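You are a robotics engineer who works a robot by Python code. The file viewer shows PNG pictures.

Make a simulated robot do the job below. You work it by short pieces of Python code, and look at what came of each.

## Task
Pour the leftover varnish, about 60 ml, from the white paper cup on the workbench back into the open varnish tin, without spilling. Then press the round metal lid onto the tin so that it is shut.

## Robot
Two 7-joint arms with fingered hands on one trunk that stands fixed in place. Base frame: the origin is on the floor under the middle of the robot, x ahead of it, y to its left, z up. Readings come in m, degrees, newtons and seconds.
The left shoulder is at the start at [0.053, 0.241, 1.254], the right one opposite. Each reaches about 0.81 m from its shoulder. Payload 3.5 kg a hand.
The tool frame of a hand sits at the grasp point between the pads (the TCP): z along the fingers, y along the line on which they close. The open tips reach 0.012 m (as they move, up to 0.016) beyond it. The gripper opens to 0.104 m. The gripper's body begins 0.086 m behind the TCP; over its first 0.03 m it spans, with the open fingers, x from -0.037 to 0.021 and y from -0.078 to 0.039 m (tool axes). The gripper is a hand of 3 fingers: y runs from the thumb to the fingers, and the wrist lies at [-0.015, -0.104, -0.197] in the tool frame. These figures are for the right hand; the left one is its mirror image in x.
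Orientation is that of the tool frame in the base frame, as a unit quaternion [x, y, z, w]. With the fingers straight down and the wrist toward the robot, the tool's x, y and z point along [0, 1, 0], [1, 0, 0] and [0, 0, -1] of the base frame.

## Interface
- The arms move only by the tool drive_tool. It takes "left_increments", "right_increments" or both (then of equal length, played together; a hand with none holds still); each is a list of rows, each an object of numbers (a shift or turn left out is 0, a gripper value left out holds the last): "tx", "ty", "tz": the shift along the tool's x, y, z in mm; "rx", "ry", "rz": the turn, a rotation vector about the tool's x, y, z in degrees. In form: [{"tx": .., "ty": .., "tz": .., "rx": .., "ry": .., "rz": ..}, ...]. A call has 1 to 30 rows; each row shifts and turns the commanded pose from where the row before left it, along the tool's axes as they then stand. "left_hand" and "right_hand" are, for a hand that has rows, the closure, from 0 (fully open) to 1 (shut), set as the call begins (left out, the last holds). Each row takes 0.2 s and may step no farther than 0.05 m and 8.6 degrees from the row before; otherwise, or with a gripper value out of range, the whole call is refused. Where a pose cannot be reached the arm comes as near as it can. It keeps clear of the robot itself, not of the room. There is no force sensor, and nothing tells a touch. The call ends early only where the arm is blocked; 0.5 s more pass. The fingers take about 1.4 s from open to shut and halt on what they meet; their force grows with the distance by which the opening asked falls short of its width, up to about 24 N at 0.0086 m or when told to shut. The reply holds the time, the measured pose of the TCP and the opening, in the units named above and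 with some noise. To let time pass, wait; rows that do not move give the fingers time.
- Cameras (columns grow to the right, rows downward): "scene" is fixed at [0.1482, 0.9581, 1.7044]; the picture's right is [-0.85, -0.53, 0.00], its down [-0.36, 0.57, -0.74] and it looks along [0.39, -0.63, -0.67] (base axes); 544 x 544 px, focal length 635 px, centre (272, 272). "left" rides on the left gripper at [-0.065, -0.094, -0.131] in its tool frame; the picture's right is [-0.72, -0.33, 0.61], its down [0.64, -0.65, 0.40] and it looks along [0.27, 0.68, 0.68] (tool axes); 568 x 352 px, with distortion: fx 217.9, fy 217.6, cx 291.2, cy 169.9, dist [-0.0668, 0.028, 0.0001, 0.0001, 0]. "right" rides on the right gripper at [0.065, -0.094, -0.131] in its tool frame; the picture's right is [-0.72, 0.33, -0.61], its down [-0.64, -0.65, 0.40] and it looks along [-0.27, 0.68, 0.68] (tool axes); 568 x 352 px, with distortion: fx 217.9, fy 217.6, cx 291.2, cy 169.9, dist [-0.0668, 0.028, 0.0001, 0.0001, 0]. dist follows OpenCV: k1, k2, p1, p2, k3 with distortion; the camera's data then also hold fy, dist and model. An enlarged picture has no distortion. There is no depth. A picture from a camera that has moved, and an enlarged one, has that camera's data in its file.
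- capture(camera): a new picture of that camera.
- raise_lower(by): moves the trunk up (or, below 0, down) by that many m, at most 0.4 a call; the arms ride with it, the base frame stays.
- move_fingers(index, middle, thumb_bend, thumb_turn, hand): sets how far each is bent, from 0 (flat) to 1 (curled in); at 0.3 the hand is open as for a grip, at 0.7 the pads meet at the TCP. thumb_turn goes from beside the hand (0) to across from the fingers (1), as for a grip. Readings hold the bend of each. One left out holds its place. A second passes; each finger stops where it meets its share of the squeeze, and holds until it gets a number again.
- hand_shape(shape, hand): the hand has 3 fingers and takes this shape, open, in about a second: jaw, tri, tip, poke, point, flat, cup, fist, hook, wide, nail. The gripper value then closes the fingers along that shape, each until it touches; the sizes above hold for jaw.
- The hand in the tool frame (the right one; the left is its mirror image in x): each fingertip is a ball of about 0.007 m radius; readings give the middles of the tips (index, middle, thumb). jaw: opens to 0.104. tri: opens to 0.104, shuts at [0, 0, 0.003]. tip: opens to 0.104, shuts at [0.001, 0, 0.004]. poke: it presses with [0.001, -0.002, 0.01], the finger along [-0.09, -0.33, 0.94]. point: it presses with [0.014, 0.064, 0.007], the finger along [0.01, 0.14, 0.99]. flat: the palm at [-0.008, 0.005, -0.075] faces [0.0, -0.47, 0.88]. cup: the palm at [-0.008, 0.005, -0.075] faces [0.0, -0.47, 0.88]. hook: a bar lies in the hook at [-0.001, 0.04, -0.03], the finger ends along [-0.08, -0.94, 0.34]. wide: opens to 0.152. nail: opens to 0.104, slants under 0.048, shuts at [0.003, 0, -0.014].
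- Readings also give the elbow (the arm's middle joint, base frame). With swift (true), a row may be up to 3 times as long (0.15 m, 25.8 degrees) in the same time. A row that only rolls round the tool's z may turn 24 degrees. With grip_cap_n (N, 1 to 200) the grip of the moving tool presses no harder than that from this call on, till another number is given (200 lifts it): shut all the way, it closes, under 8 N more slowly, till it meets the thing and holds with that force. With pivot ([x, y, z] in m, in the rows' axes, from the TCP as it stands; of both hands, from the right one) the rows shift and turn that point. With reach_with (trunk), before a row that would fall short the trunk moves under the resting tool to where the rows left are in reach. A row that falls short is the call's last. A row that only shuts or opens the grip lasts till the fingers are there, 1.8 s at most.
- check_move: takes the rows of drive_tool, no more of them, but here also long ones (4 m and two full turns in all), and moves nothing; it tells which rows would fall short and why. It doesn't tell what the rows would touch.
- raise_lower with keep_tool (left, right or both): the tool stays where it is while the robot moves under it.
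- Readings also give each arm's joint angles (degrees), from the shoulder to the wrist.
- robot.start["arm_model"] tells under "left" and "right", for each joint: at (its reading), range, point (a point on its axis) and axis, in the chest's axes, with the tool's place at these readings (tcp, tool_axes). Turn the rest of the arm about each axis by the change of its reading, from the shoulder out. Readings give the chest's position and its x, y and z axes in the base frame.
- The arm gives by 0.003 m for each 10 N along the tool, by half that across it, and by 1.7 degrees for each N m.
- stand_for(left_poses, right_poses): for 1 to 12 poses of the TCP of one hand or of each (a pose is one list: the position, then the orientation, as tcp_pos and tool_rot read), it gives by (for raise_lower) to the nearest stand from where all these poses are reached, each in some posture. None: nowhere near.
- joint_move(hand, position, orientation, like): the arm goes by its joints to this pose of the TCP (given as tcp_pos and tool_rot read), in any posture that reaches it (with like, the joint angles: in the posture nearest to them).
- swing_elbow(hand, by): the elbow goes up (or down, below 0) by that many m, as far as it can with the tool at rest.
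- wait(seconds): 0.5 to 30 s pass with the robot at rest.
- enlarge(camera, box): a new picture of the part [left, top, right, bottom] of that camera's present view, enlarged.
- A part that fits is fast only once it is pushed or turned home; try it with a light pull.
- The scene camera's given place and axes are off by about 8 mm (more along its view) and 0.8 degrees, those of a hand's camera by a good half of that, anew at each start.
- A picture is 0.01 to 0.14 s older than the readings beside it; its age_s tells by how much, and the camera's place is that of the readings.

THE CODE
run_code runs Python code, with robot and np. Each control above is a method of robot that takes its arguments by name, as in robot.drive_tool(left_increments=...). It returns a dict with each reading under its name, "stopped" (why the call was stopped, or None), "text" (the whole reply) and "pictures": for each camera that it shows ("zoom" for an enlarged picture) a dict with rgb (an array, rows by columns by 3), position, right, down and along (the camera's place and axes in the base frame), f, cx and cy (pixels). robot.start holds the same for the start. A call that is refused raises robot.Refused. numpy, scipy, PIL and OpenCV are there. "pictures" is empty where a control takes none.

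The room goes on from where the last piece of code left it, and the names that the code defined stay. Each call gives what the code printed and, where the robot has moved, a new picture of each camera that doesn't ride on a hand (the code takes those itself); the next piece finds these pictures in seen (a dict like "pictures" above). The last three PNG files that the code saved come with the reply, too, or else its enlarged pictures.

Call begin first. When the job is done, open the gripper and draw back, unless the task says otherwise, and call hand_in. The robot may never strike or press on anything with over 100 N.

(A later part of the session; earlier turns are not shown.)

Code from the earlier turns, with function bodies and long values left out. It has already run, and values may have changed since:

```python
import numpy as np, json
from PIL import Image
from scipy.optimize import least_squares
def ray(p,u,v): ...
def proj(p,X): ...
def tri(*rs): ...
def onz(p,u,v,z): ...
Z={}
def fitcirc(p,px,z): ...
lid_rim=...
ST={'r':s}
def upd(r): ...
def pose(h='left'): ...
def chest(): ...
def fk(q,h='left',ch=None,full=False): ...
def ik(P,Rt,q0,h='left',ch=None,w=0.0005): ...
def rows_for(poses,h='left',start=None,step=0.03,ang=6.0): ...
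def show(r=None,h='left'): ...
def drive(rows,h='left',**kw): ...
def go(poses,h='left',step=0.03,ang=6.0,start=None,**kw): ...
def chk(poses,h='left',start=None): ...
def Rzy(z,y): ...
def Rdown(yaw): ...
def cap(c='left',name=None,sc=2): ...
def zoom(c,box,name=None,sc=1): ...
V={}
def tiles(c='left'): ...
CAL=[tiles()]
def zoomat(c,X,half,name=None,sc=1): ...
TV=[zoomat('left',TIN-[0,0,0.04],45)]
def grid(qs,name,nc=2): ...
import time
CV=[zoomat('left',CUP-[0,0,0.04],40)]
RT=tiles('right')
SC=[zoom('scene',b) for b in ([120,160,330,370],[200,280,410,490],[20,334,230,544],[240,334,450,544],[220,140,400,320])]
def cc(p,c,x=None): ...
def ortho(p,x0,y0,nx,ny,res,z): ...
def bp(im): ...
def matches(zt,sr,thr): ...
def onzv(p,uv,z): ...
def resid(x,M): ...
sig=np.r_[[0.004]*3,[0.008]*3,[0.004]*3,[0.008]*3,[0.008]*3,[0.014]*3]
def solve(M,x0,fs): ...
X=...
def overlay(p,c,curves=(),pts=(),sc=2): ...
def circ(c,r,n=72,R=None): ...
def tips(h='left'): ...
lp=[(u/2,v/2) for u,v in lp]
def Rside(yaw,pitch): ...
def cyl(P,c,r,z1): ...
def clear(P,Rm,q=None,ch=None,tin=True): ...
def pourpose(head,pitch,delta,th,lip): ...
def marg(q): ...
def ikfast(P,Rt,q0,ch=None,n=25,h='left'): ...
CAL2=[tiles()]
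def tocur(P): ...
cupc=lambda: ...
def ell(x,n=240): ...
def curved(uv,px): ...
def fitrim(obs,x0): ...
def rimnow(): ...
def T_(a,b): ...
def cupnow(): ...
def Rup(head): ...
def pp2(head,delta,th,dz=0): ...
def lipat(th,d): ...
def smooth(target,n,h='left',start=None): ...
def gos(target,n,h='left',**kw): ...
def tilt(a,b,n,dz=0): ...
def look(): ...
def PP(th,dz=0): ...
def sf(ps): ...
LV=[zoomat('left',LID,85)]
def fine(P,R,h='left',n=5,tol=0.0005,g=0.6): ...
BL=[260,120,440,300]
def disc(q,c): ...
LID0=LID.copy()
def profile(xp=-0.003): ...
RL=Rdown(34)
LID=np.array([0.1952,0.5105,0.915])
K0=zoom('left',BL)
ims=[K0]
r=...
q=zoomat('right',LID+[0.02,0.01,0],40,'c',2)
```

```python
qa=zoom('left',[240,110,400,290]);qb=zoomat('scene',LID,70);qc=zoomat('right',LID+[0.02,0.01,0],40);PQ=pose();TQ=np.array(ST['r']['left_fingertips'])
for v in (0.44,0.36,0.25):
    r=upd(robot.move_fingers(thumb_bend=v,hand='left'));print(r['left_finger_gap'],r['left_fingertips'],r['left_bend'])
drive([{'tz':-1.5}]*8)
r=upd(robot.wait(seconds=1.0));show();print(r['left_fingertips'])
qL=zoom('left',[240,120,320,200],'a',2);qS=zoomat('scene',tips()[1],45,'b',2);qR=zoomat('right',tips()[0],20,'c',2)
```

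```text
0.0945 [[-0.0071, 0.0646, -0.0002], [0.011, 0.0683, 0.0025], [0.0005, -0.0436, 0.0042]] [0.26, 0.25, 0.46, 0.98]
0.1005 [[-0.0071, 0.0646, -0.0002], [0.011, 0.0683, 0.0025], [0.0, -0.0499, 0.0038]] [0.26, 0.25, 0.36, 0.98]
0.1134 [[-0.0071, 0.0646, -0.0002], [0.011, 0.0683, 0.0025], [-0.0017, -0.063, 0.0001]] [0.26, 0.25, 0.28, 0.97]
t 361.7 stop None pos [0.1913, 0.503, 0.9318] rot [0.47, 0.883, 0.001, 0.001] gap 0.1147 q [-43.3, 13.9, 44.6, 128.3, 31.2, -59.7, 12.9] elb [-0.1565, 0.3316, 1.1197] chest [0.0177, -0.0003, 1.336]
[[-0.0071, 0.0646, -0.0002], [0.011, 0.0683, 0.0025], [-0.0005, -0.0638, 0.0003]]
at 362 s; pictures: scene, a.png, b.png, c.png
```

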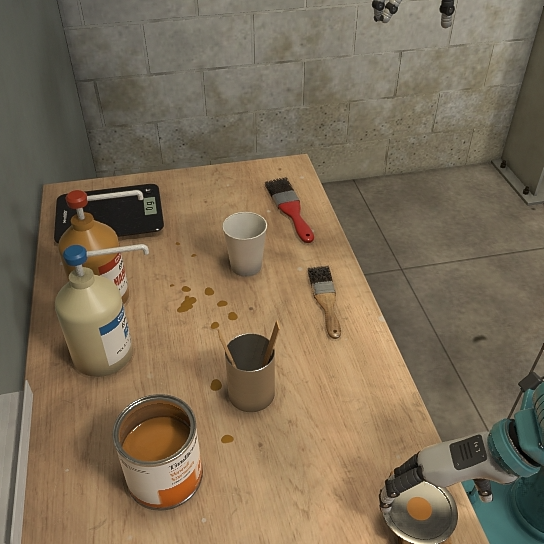

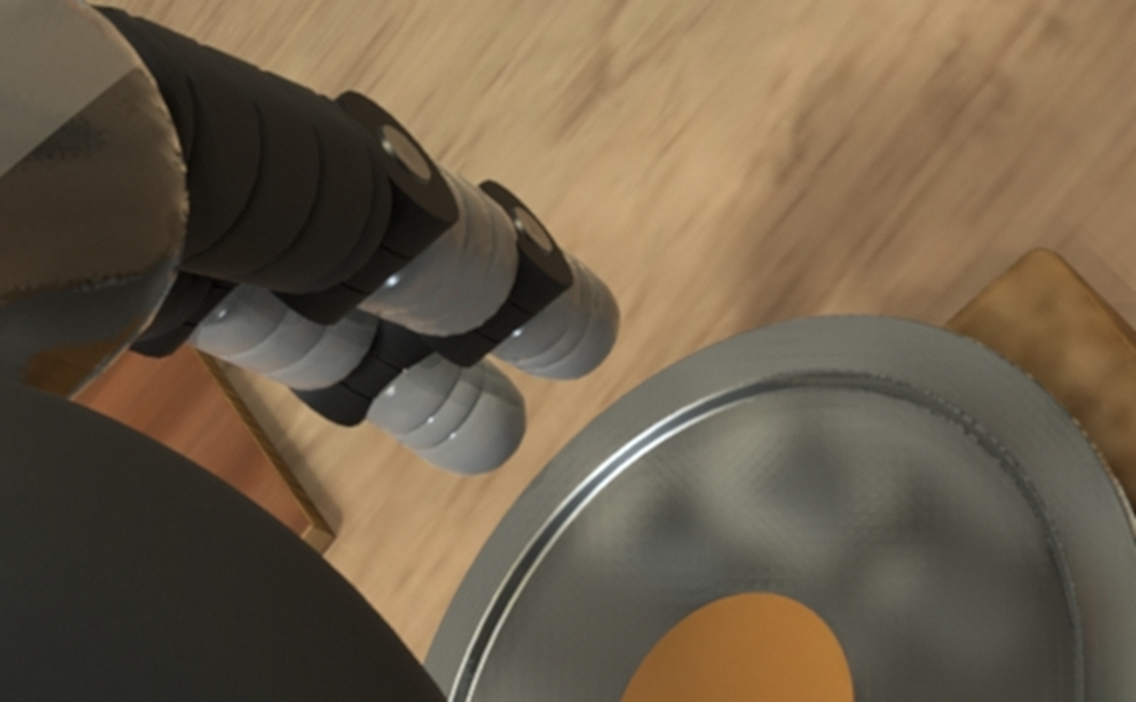

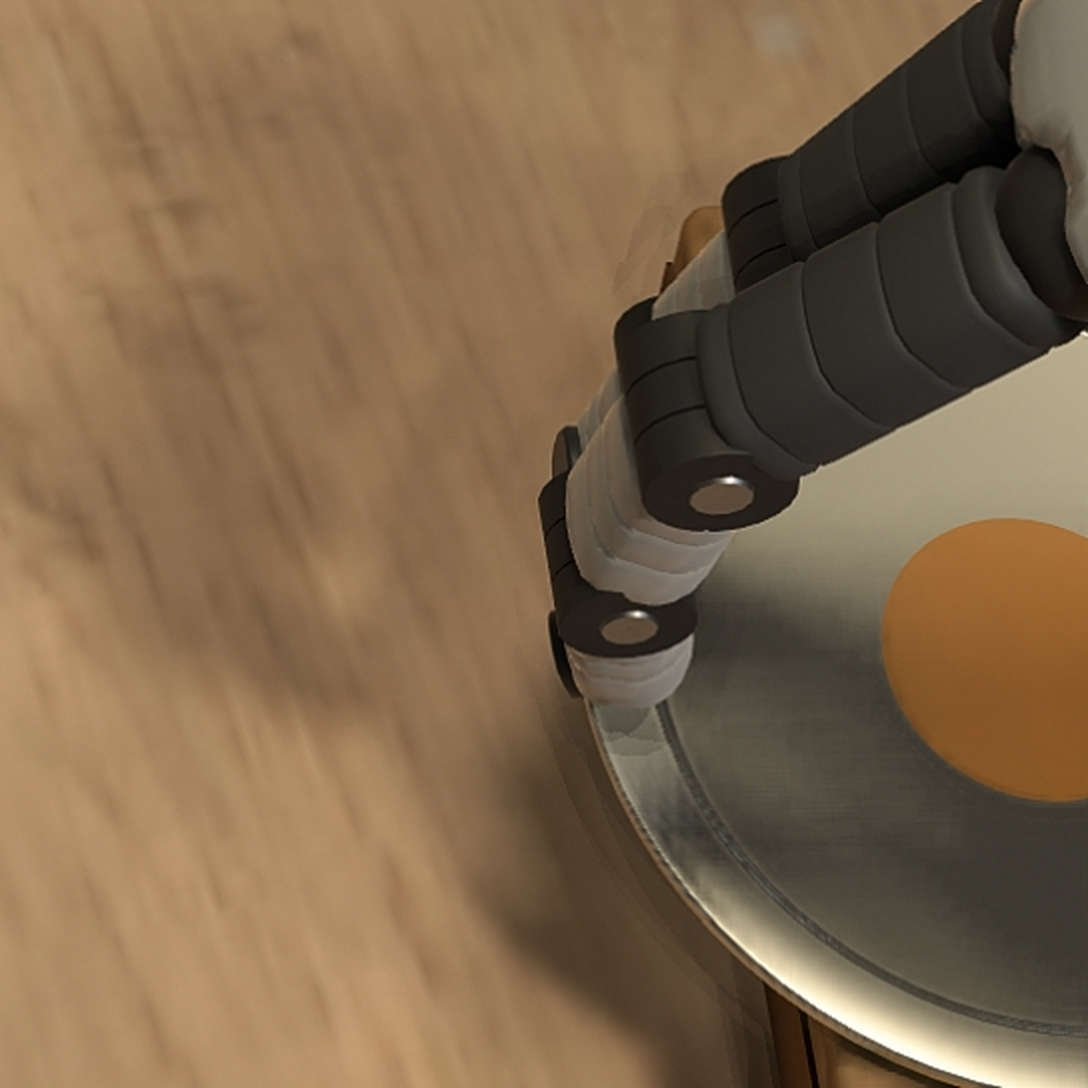

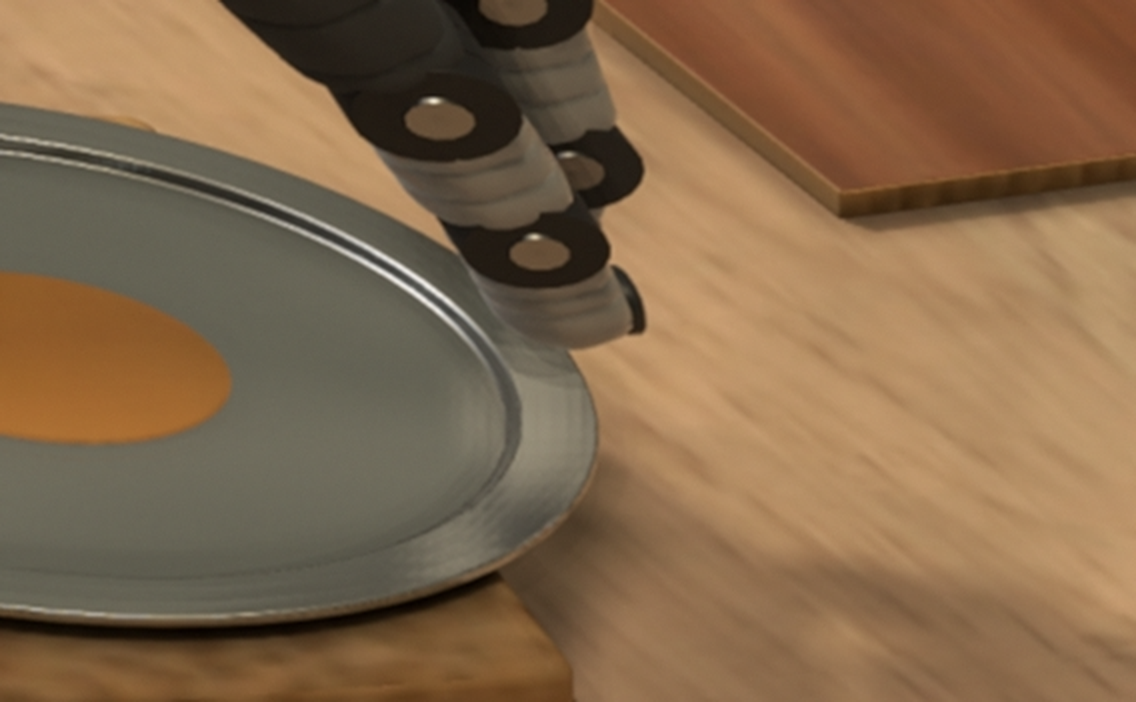

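```python
p,r_=pose()
Xm,e=tri(ray(cc(qL,'left'),468/2,418/2),ray(cc(qS,'scene'),630/2,650/2));print('middle',r_.inv().apply(Xm-p),e,ST['r']['left_fingertips'][1])
print('radius',57/2/qL['f']*((Xm-qL['position'])@qL['along']),60/2/qS['f']*((Xm-qS['position'])@qS['along']))
CAL2.append(tiles())
RT2=[zoom('right',b) for b in ([0,0,200,124],[100,60,300,184],[60,150,300,298])]
VIEWS=[(q,'scene',-1) for q in SC]+[(q,'left',i) for i,t in enumerate(CAL) for q in t]+[(q,'left',i) for i,q in enumerate(TV[:5])]+[(CV[0],'left',4)]+[(q,'right',9) for q in RT]+[(q,'left',10+i) for i,t in enumerate(CAL2) for q in t]+[(q,'right',30) for q in RT2]+[(q,'left',40+i) for i,q in enumerate(LV)]
t0=time.time()
M=matches(X[18],9,0.62);print(len(M),time.time()-t0)
ids=sorted(set(v[2] for v in VIEWS if v[2]>=0));
def viewcorr(x,c,i):
    b={'left':x[0:6],'right':x[6:12],'scene':x[12:18]}[c]
    return b if i<0 else b+x[19+6*ids.index(i):25+6*ids.index(i)]
def resid2(x,M):
    A=np.zeros((len(M),2));B=A.copy()
    for k,(q,c,i) in enumerate(VIEWS):
        ia=M[:,0]==k;ib=M[:,1]==k
        if not(ia.any() or ib.any()): continue
        p=cc(q,c,viewcorr(x,c,i))
        A[ia]=onzv(p,M[ia,2:4],x[18])[:,:2];B[ib]=onzv(p,M[ib,4:6],x[18])[:,:2]
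    return A-B
sg2=np.r_[sig,1,np.tile([0.0006]*3+[0.003]*3,len(ids))]
def solve2(M,x0,fs):
    def f(x):
        e=resid2(x,M).ravel()/fs;e=np.sign(e)*np.sqrt(np.log1p(e*e))
        pr=x/sg2;pr[18]=0
        return np.r_[e*0.5,pr]
    return least_squares(f,x0,x_scale=0.001,max_nfev=12).x
X2=np.r_[X,np.zeros(6*len(ids))]
X2=solve2(M,X2,0.0015);X2=solve2(M,X2,0.0004)
e=np.linalg.norm(resid2(X2,M),axis=1);print(np.percentile(e,[25,50,75,90]),time.time()-t0)
print(X2[:19]);print(X[:19])
for k,i in enumerate(ids): print(i,X2[19+6*k:25+6*k]*1000)
```

```text
middle [0.0124 0.0669 0.0015] [0.0003, 0.0003] [0.011, 0.0683, 0.0025]
radius 0.0066251793304802535 0.0063416303168420665
3243 52.15283274650574
[0.0001 0.0001 0.0003 0.0007] 87.49077987670898
[-0.0011 -0.0003 -0.0012 -0.0002 -0.0042 -0.0026 -0.0007 -0.0008  0.0039  0.0015 -0.0009 -0.0054  0.0011  0.0034 -0.0056 -0.0063 -0.0166 -0.0104
  0.8813]
[-0.0006 -0.0003 -0.0026  0.0011 -0.0084 -0.0044 -0.0015 -0.001   0.0027  0.0049  0.0034 -0.0042  0.0045  0.0008 -0.0074 -0.0078 -0.0204 -0.0106
  0.8827]
0 [-0.1329 -0.308   0.6045  0.276  -0.0154 -0.7528]
1 [-0.0674 -0.0528 -0.6339  0.2462  1.5384 -0.237 ]
2 [-0.6764  0.6288  0.1848 -0.2515 -0.8801  0.0142]
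3 [0.4452 0.0944 0.2337 0.682  0.1528 0.8816]
4 [ 0.1065 -0.3636 -0.3759  0.7387  0.3287 -0.2262]
9 [0.2795 0.093  0.0542 0.5079 1.343  0.9726]
10 [ 0.1074  0.0184 -0.0908 -0.6545  1.238  -1.1442]
11 [-0.  0. -0. -0.  0. -0.]
12 [ 0. -0. -0.  0.  0.  0.]
13 [-0.  0.  0.  0. -0. -0.]
14 [-0.1399 -0.0432  0.1793 -0.056  -1.8084  0.828 ]
15 [ 0.2031  0.2962 -0.3394  0.0624 -0.2527 -0.5997]
16 [ 0.2809  0.2699 -0.0035 -0.412   0.1993  1.4623]
17 [-0.1454 -0.5293  0.1054 -0.3329 -1.0597 -0.527 ]
30 [-0.2946 -0.1102  0.0343 -0.3184 -1.4633 -1.7254]
40 [ 0.098   0.1827  0.0166 -1.03    0.7022  0.8212]
41 [-0.2199 -0.2626  0.1072  1.2402 -1.3269 -0.5963]
42 [-0.1578 -0.2191  0.1528  0.6833 -1.3411  0.4792]
43 [ 0.2753  0.2816 -0.1666 -1.2137  1.9315 -0.767 ]
at 362 s; pictures: 578_zoom.png, 579_zoom.png, 580_zoom.png
```

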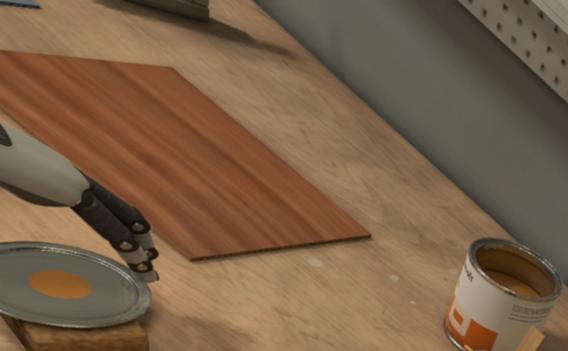

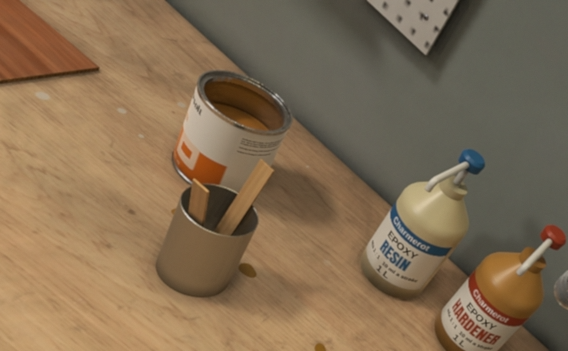

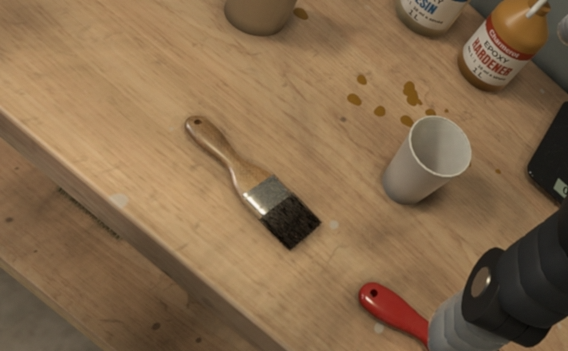

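```python
CORR={'left':X2[0:6],'right':viewcorr(X2,'right',30),'scene':X2[12:18]};ZT=X2[18]
Xm,e=tri(ray(cc(qL,'left'),468/2,418/2),ray(cc(qS,'scene'),630/2,650/2));print('middle',r_.inv().apply(Xm-p),e,ST['r']['left_fingertips'][1])
Xm,e=tri(ray(cc(qL,'left'),562/2,323/2),ray(cc(qR,'right'),562/2,298/2));print('index',r_.inv().apply(Xm-p),e,ST['r']['left_fingertips'][0])
def fitring(obs,x0):
    def f(x):
        E=circ(x[:3],x[3],240);return np.concatenate([curved(proj(p,E),np.array(px,float))/p['f']*np.linalg.norm(x[:3]-p['position'])*1000 for p,px in obs])
    r=least_squares(f,x0,x_scale=0.001,loss='soft_l1',f_scale=0.3);return r.x,np.sqrt((r.fun**2).mean())
lidL=np.array([(383,370),(392,310),(425,252),(480,208),(555,191),(630,204),(700,245),(765,315),(800,390),(810,470),(797,545),(755,606),(700,638),(635,649),(560,636),(480,588),(420,510)])/2
print('lid edge at start',fitring([(cc(Z['lid'],'scene'),lid_rim),(cc(V['blid'],'left',viewcorr(X2,'left',0)),lp),(cc(LV[0],'left',viewcorr(X2,'left',40)),lidL)],np.r_[LID0,0.049]))
qL2=zoomat('left',LID0,100);qS2=zoomat('scene',LID0,70);qR2=zoomat('right',LID0+[0.0,0.0,0],40)
ob=[]
for q,c in ((qL2,'left'),(qS2,'scene'),(qR2,'right')):
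    b=disc(q,c);print(c,b[0],b[2]);ob.append((cc(q,c),b[1][::6]))
print('disc',fitring(ob[:2],np.r_[LID0,0.0157]))
Image.fromarray(overlay(qR2,'right',[circ([0.207,0.517,0.9135],0.0495)],[(t,0.007) for t in tips()])).save('c.png')
Image.fromarray(overlay(qL2,'left',[circ([0.207,0.517,0.9135],0.0495)],[(t,0.007) for t in tips()])).save('a.png')
Image.fromarray(overlay(qS2,'scene',[circ([0.207,0.517,0.9135],0.0495)],[(t,0.007) for t in tips()])).save('b.png')
```

```text
middle [0.0126 0.0674 0.0027] [0.0003, 0.0003] [0.011, 0.0683, 0.0025]
index [-0.0047  0.0655 -0.0007] [0.0006, 0.0006] [-0.0071, 0.0646, -0.0002]
lid edge at start (array([0.2051, 0.5165, 0.914 , 0.0493]), np.float64(0.5551531574376045))
left -0.008408896824618983 ((284.7875671386719, 177.0162811279297), (42.04907989501953, 57.03376770019531), 25.184457778930664)
scene -0.0004386497615912477 ((292.61181640625, 405.9220275878906), (83.57896423339844, 100.24834442138672), 124.45771789550781)
right -0.005737282174086089 ((93.10675811767578, 167.65194702148438), (38.896575927734375, 97.67096710205078), 99.10971069335938)
disc (array([0.2049, 0.5196, 0.9129, 0.0158]), np.float64(0.31489318516875003))
at 362 s; pictures: c.png, a.png, b.png
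```

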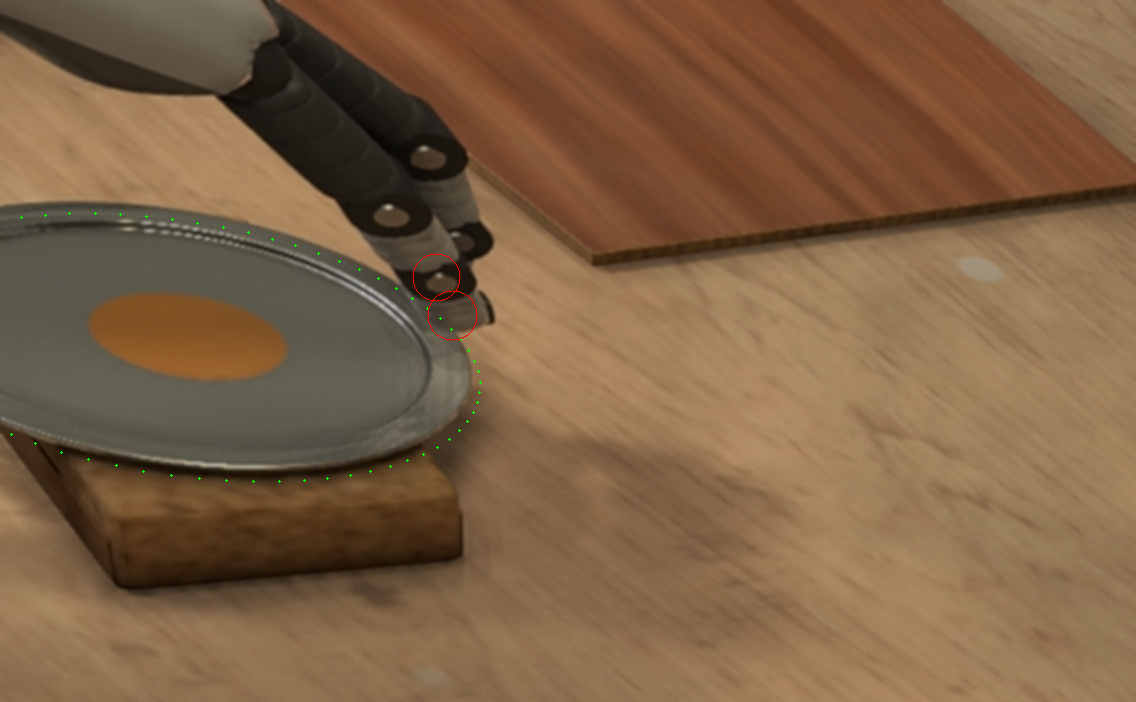

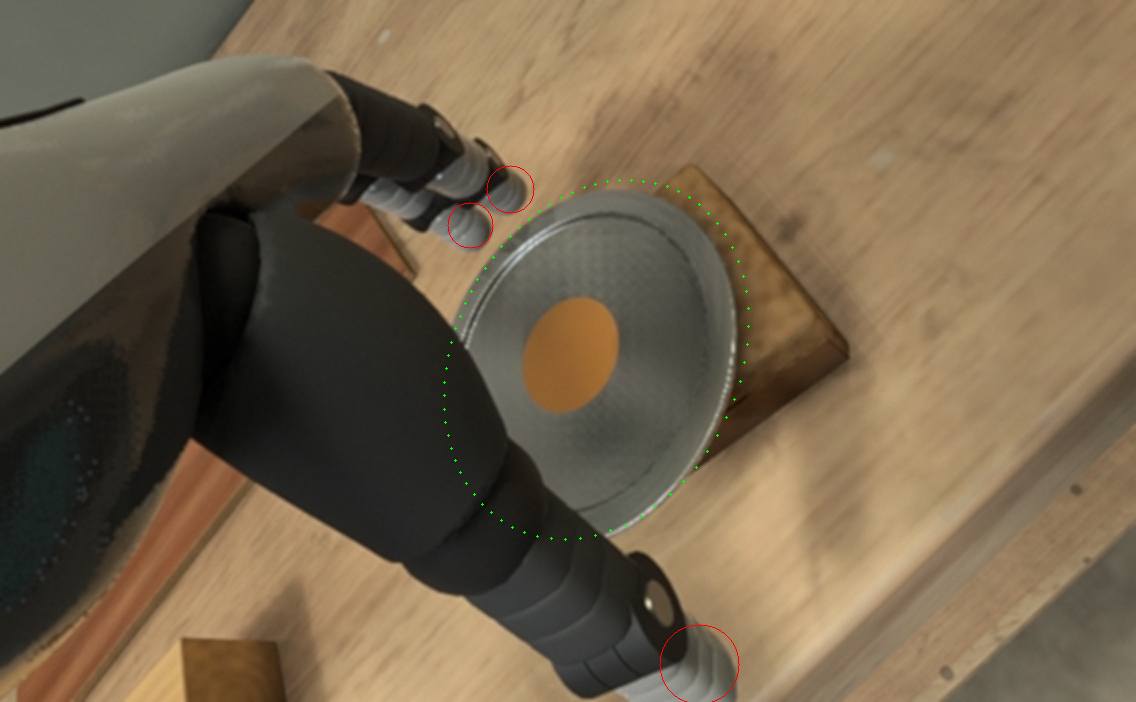

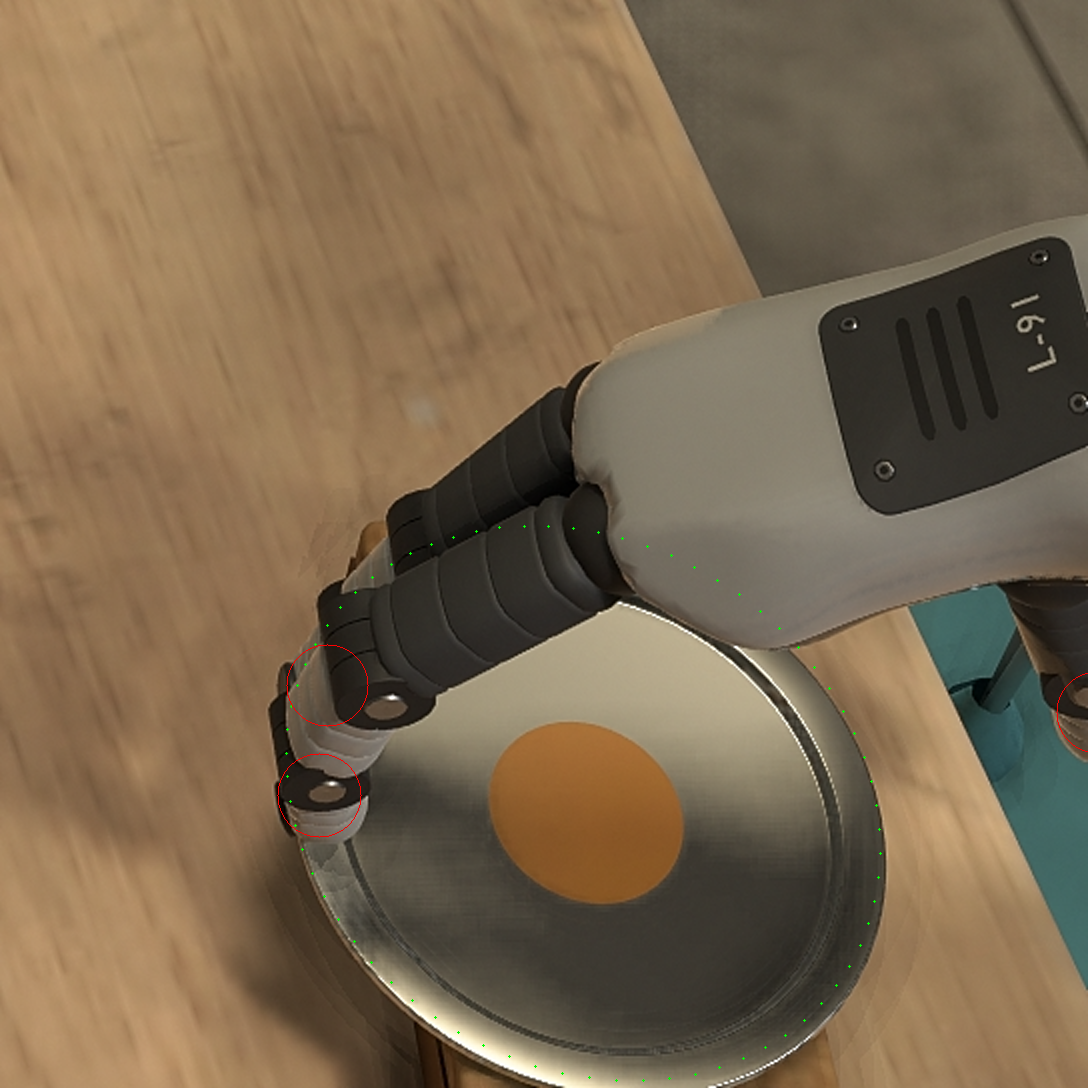

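```python
LID=np.array([0.2049,0.5196,0.9135])
upd(robot.drive_tool(left_increments=[{'tz':-4}]*2,grip_cap_n=4.5))
r=upd(robot.move_fingers(index=0.17,middle=0.22,thumb_bend=0.26,thumb_turn=1.0,hand='left'));upd(robot.wait(seconds=1))
r=upd(robot.move_fingers(index=0.19,middle=0.255,thumb_bend=0.33,thumb_turn=1.0,hand='left'));r=upd(robot.wait(seconds=2));print(r['left_fingertips'],r['left_bend'])
PL=LID+[0,0,-0.003]-RL.apply([0.0062,0.007,0])
gos((PL+[0,0,0.028],RL),6);fine(PL+[0,0,0.028],RL,tol=0.001,n=3)
gos((PL,RL),10)
fine(PL,RL,tol=0.0009,n=4);show();p,r_=pose();print('lid in tool',r_.inv().apply(LID-p),ST['r']['left_fingertips'])
K0=zoom('left',BL)
Image.fromarray(overlay(K0,'left',[circ(LID,0.0493)],[(t,0.007) for t in tips()])).save('a.png')
q=zoomat('scene',LID,70);Image.fromarray(overlay(q,'scene',[circ(LID,0.0493)],[(t,0.007) for t in tips()])).save('b.png')
```

```text
[[-0.0061, 0.0656, 0.0007], [0.0117, 0.0679, 0.0028], [-0.0008, -0.0517, 0.0034]] [0.25, 0.25, 0.36, 0.97]
err mm [-0.7637  0.6544 -0.4   ] deg 0.17
t 369.3 stop None pos [0.2018, 0.5112, 0.9381] rot [0.47, 0.883, 0.001, 0.001] gap 0.1066 q [-41.2, 16.5, 44.8, 127.4, 31.5, -61.8, 13.9] elb [-0.1446, 0.3443, 1.1163] chest [0.0177, -0.0003, 1.336]
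fine 0 [-0.7637  0.6544 -0.4   ] 0.17
err mm [ 0.7363  1.0544 -0.4   ] deg 0.23
t 372.0 stop None pos [0.2033, 0.5116, 0.9101] rot [0.47, 0.883, -0.002, 0.0] gap 0.1066 q [-40.0, 15.3, 42.0, 123.0, 29.6, -58.1, 12.4] elb [-0.1402, 0.3397, 1.1101] chest [0.0177, -0.0003, 1.336]
fine 3 [-0.6637 -0.7456 -0.4   ] 0.26
t 373.6 stop None pos [0.2019, 0.5098, 0.9101] rot [0.469, 0.883, -0.002, 0.001] gap 0.1066 q [-40.1, 15.2, 41.9, 123.3, 29.4, -58.2, 12.5] elb [-0.1438, 0.3393, 1.1129] chest [0.0177, -0.0003, 1.336]
lid in tool [ 0.0064  0.008  -0.0034] [[-0.0061, 0.0656, 0.0007], [0.0117, 0.0679, 0.0028], [-0.0009, -0.0561, 0.0023]]
at 374 s; pictures: scene, a.png, b.png
```

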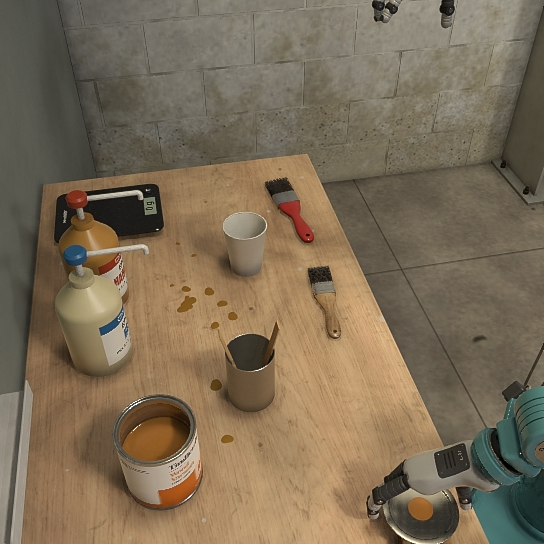

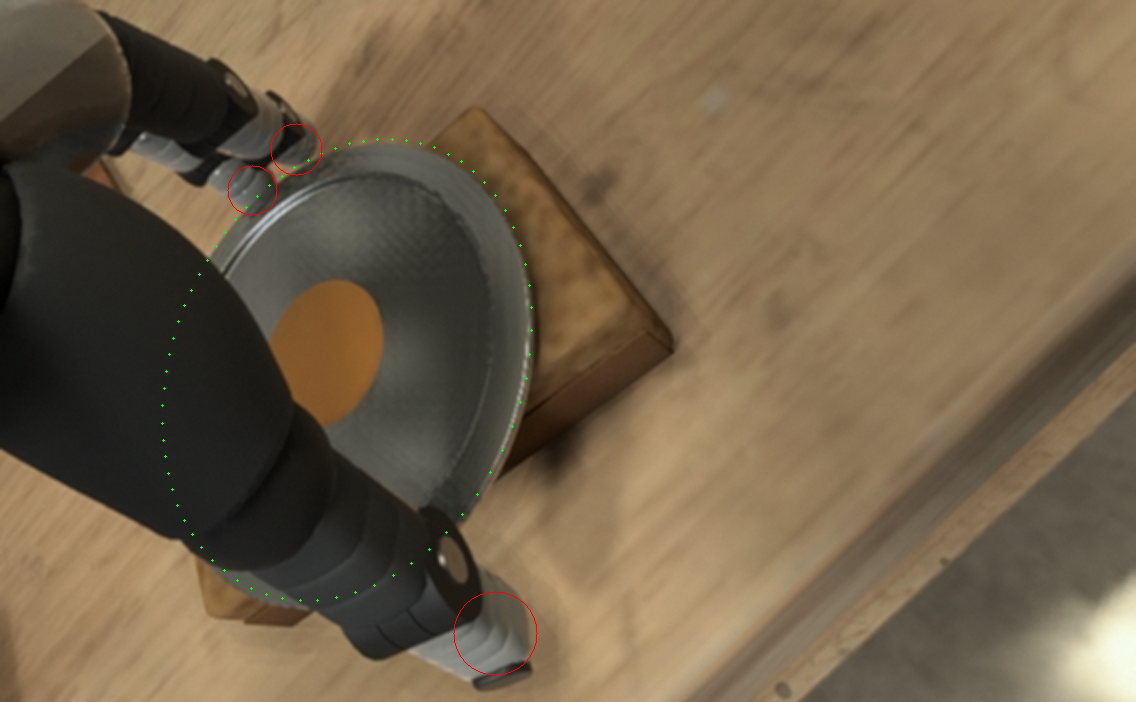

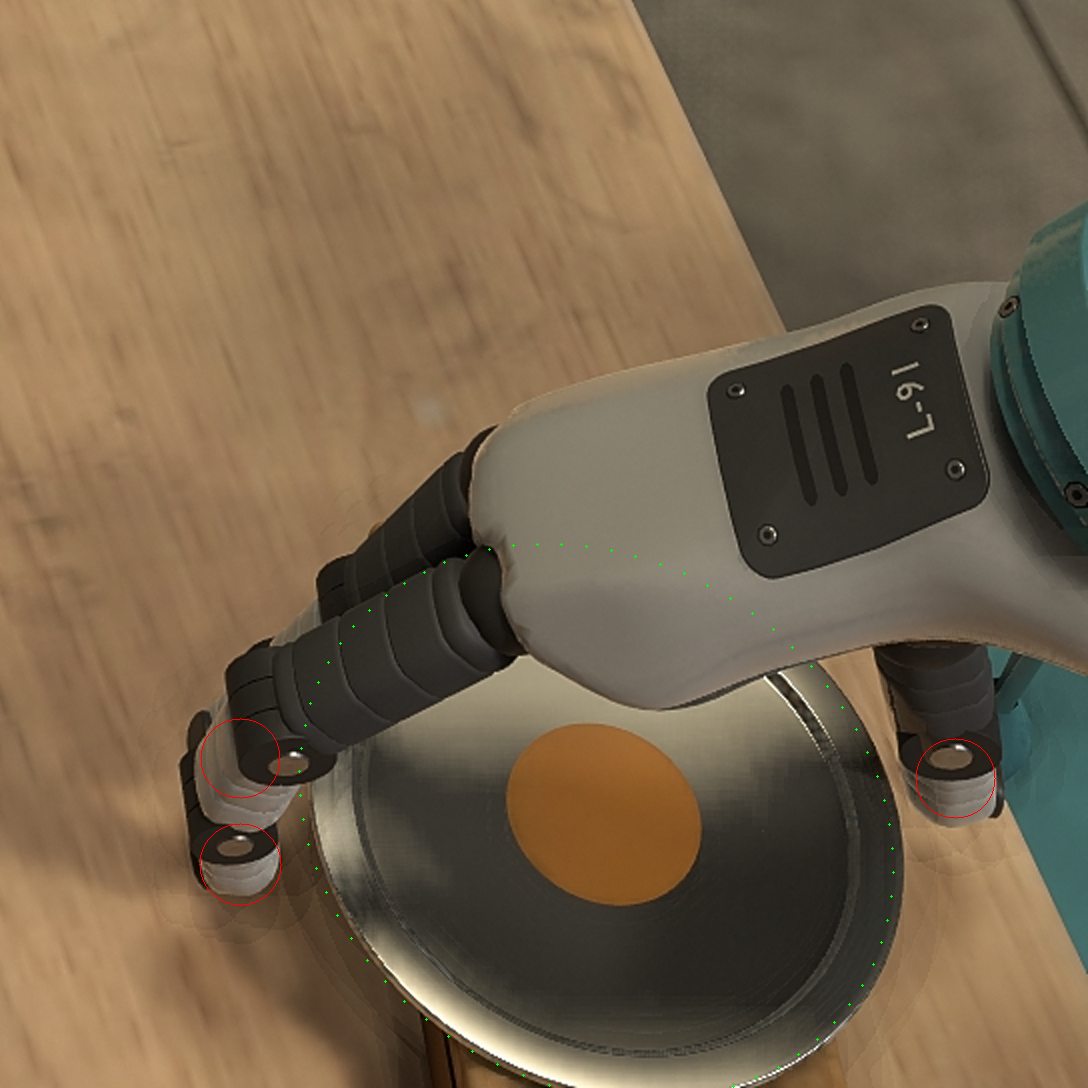

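```python
r=upd(robot.move_fingers(index=0.14,hand='left'));print(r['left_fingertips'],r['left_bend'])
for i in range(4):
    r=upd(robot.wait(seconds=1.0));print(r['left_finger_gap'],r['left_fingertips'],r['left_bend'])
```

```text
[[-0.0061, 0.0656, 0.0007], [0.0117, 0.0679, 0.0028], [-0.0009, -0.0561, 0.0023]] [0.25, 0.25, 0.33, 0.97]
0.1066 [[-0.0061, 0.0656, 0.0007], [0.0117, 0.0679, 0.0028], [-0.0009, -0.0561, 0.0023]] [0.25, 0.25, 0.33, 0.97]
0.1066 [[-0.0061, 0.0656, 0.0007], [0.0117, 0.0679, 0.0028], [-0.0009, -0.0561, 0.0023]] [0.25, 0.25, 0.33, 0.97]
0.1066 [[-0.0061, 0.0656, 0.0007], [0.0117, 0.0679, 0.0028], [-0.0009, -0.0561, 0.0023]] [0.25, 0.25, 0.33, 0.97]
0.1066 [[-0.0061, 0.0656, 0.0007], [0.0117, 0.0679, 0.0028], [-0.0009, -0.0561, 0.0023]] [0.25, 0.25, 0.33, 0.97]
at 379 s; pictures: scene
```

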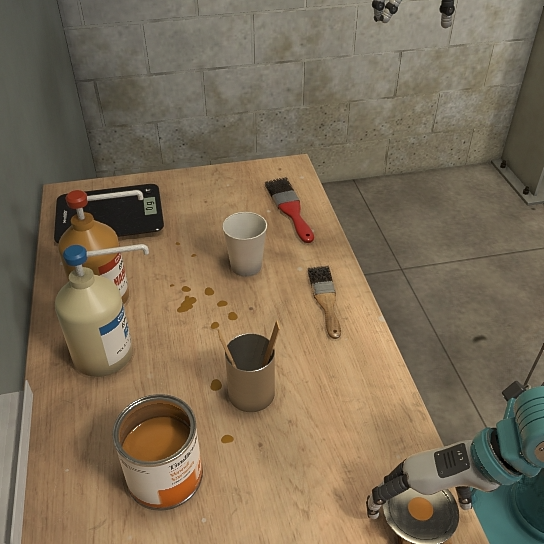

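```python
r=upd(robot.drive_tool(left_increments=[{'tz':0}],grip_cap_n=12));print(r['left_fingertips'],r['left_bend'])
r=upd(robot.move_fingers(index=0.16,hand='left'));print(r['left_fingertips'],r['left_bend'])
for i in range(2):
    r=upd(robot.wait(seconds=1.0));print(r['left_finger_gap'],r['left_fingertips'],r['left_bend'])
print(r['text'][:900])
```

```text
[[-0.0083, 0.0657, -0.0002], [0.0117, 0.0679, 0.0028], [-0.0009, -0.0561, 0.0023]] [0.24, 0.25, 0.32, 0.97]
[[-0.0076, 0.0671, -0.0007], [0.0117, 0.0679, 0.0028], [-0.0009, -0.0561, 0.0023]] [0.23, 0.25, 0.32, 0.97]
0.108 [[-0.0076, 0.0671, -0.0007], [0.0117, 0.0679, 0.0028], [-0.0009, -0.0561, 0.0023]] [0.23, 0.25, 0.32, 0.97]
0.108 [[-0.0076, 0.0671, -0.0007], [0.0117, 0.0679, 0.0028], [-0.0009, -0.0561, 0.0023]] [0.23, 0.25, 0.32, 0.97]
clock: 381.7
left_tcp_pos: [0.202, 0.5098, 0.9103]
left_tool_rot: [0.471, 0.882, -0.003, -0.001]
left_finger_gap: 0.108
left_shape: fingers
left_bend: [0.23, 0.25, 0.32, 0.97]
left_fingertips: [[-0.0076, 0.0671, -0.0007], [0.0117, 0.0679, 0.0028], [-0.0009, -0.0561, 0.0023]]
left_joint angles: [-40.1, 15.2, 41.9, 123.3, 29.4, -58.2, 12.5]
left_elbow: [-0.1438, 0.3393, 1.1129]
right_tcp_pos: [0.4977, 0.0173, 1.3306]
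right_tool_rot: [0.3, 0.946, 0.122, -0.017]
right_finger_gap: 0.1036
right_shape: jaw
right_bend: [0.3, 0.3, 0.3, 0.97]
right_fingertips: [[0.0059, 0.0584, 0.003], [-0.011, 0.059, 0.0041], [0.0001, -0.0593, 0.0021]]
right_joint angles: [94.9, 23.0, -61.6, 89.6, -93.7, 69.5, -165.4]
right_elbow: [0.3221, -0.3363, 1.3575]
trunk travel left (down, up): [-0.43, 0.324]
chest position: [0.0177, -0.0003, 1.336]
chest axes: [[0.9989, 0.0, -0.0471], [0.0, 1.0, 0.0], [0.0471, 0.0, 0.998
at 382 s; pictures: scene
```

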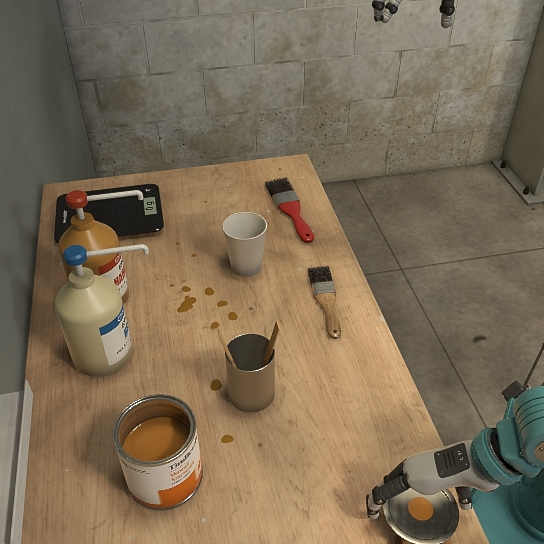

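```python
r=upd(robot.move_fingers(index=0.05,hand='left'));print(r['left_fingertips'],r['left_bend'])
for i in range(2):
    r=upd(robot.wait(seconds=1.0));print(r['left_finger_gap'],r['left_fingertips'],r['left_bend'])
q=zoom('left',[240,120,320,200],'a',2);q=zoomat('right',tips()[0]+[0,0,0.02],25,'c',2)
```

```text
[[-0.0079, 0.0701, -0.0019], [0.0117, 0.0679, 0.0028], [-0.0009, -0.0561, 0.0023]] [0.21, 0.25, 0.32, 0.98]
0.1107 [[-0.0079, 0.0701, -0.0019], [0.0117, 0.0679, 0.0028], [-0.0009, -0.0561, 0.0023]] [0.21, 0.25, 0.32, 0.98]
0.1109 [[-0.0079, 0.0701, -0.0019], [0.0117, 0.0679, 0.0028], [-0.0009, -0.0561, 0.0023]] [0.21, 0.25, 0.32, 0.98]
at 385 s; pictures: scene, a.png, c.png
```

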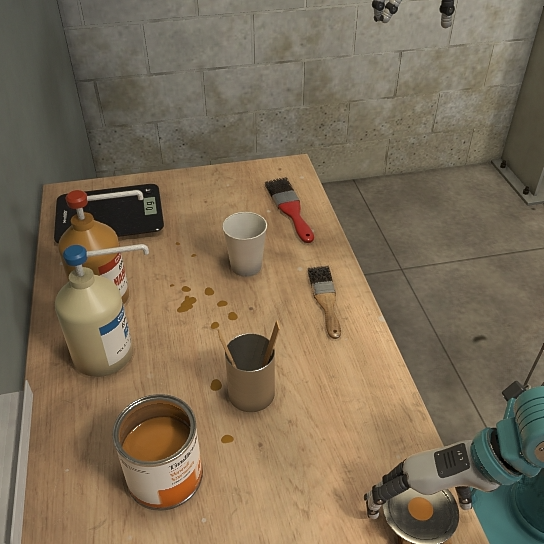

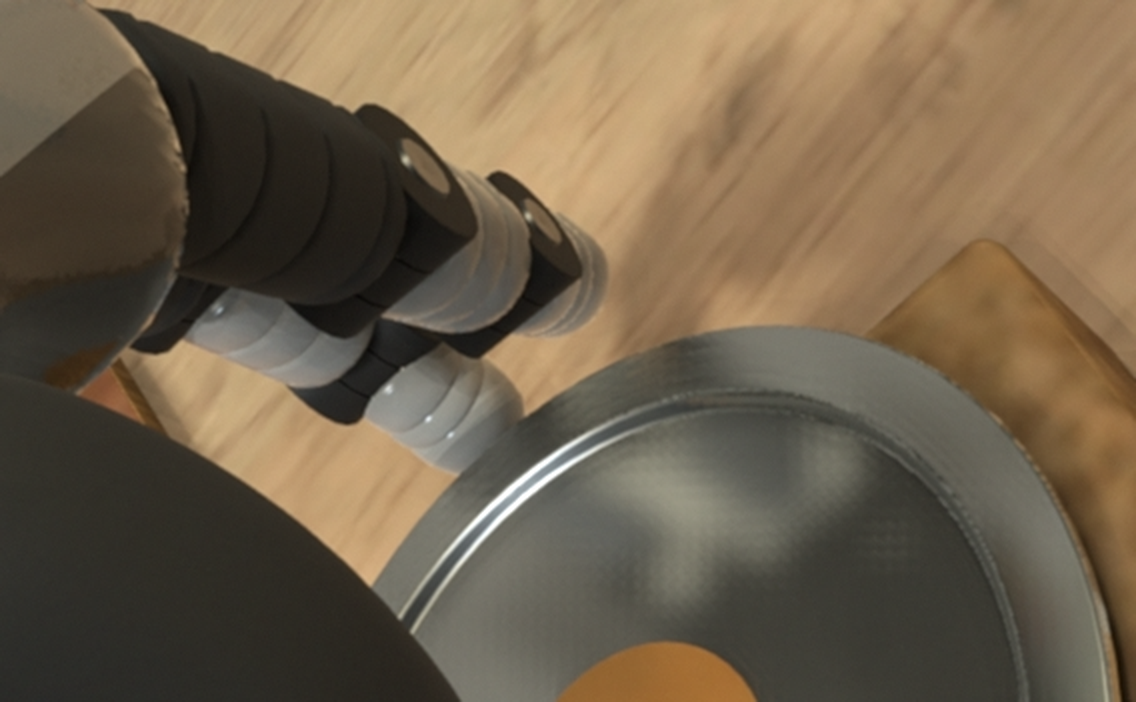

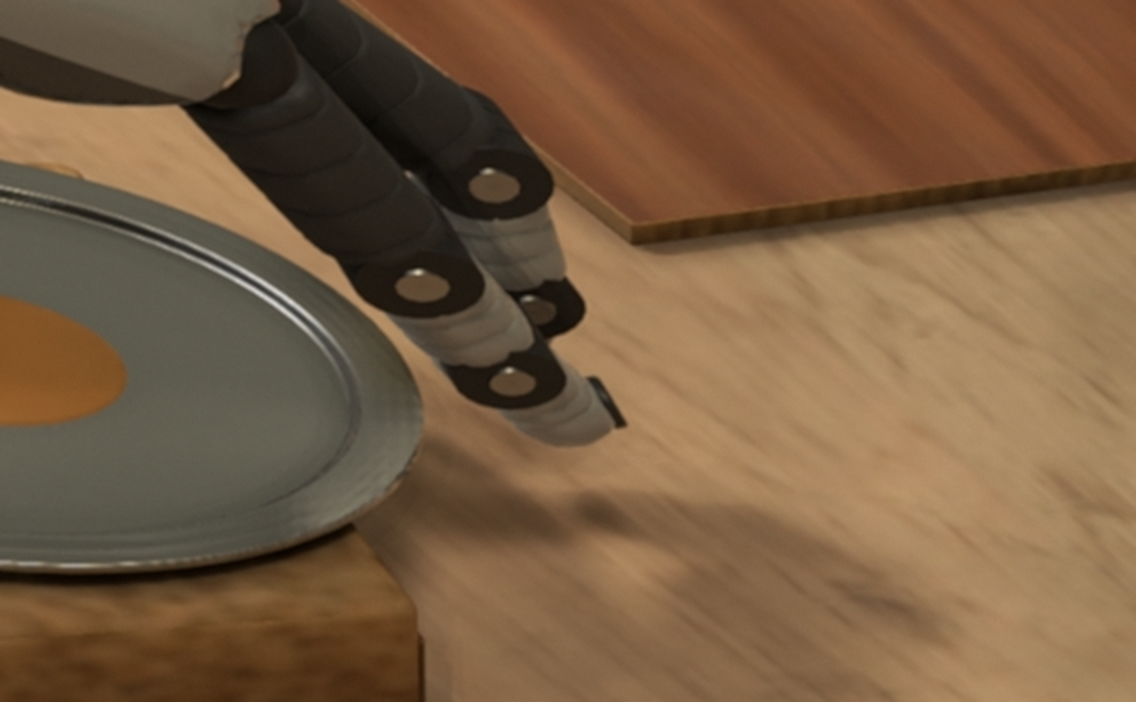

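```python
r=upd(robot.drive_tool(left_increments=[{'tz':0}],grip_cap_n=6))
r=upd(robot.move_fingers(thumb_bend=0.44,hand='left'));print(r['left_finger_gap'],r['left_fingertips'],r['left_bend'])
for i in range(5):
    r=upd(robot.wait(seconds=1.0));print(r['left_finger_gap'],r['left_fingertips'],r['left_bend'])
K0=zoom('left',BL)
Image.fromarray(overlay(K0,'left',[circ(LID,0.0493)],[(t,0.007) for t in tips()])).save('a.png')
q=zoomat('scene',LID,70);Image.fromarray(overlay(q,'scene',[circ(LID,0.0493)],[(t,0.007) for t in tips()])).save('b.png')
```

```text
0.1226 [[-0.0087, 0.0774, -0.0059], [0.0117, 0.0679, 0.0028], [0.003, -0.0599, 0.001]] [0.17, 0.25, 0.18, 0.99]
0.1287 [[-0.009, 0.0816, -0.0093], [0.0117, 0.0679, 0.0028], [0.0024, -0.0628, 0.0004]] [0.13, 0.25, 0.16, 1.0]
0.1334 [[-0.0092, 0.0854, -0.0128], [0.0117, 0.0679, 0.0028], [0.0024, -0.0628, 0.0004]] [0.1, 0.25, 0.16, 1.0]
0.14 [[-0.0105, 0.0911, -0.0181], [0.0117, 0.0679, 0.0028], [0.0024, -0.0628, 0.0004]] [0.05, 0.25, 0.16, 1.0]
0.1405 [[-0.0114, 0.0909, -0.0192], [0.0117, 0.0679, 0.0028], [0.0024, -0.0628, 0.0004]] [0.05, 0.25, 0.16, 1.0]
0.1405 [[-0.0114, 0.0909, -0.0192], [0.0117, 0.0679, 0.0028], [0.0024, -0.0628, 0.0004]] [0.05, 0.25, 0.16, 1.0]
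at 391 s; pictures: scene, a.png, b.png
```

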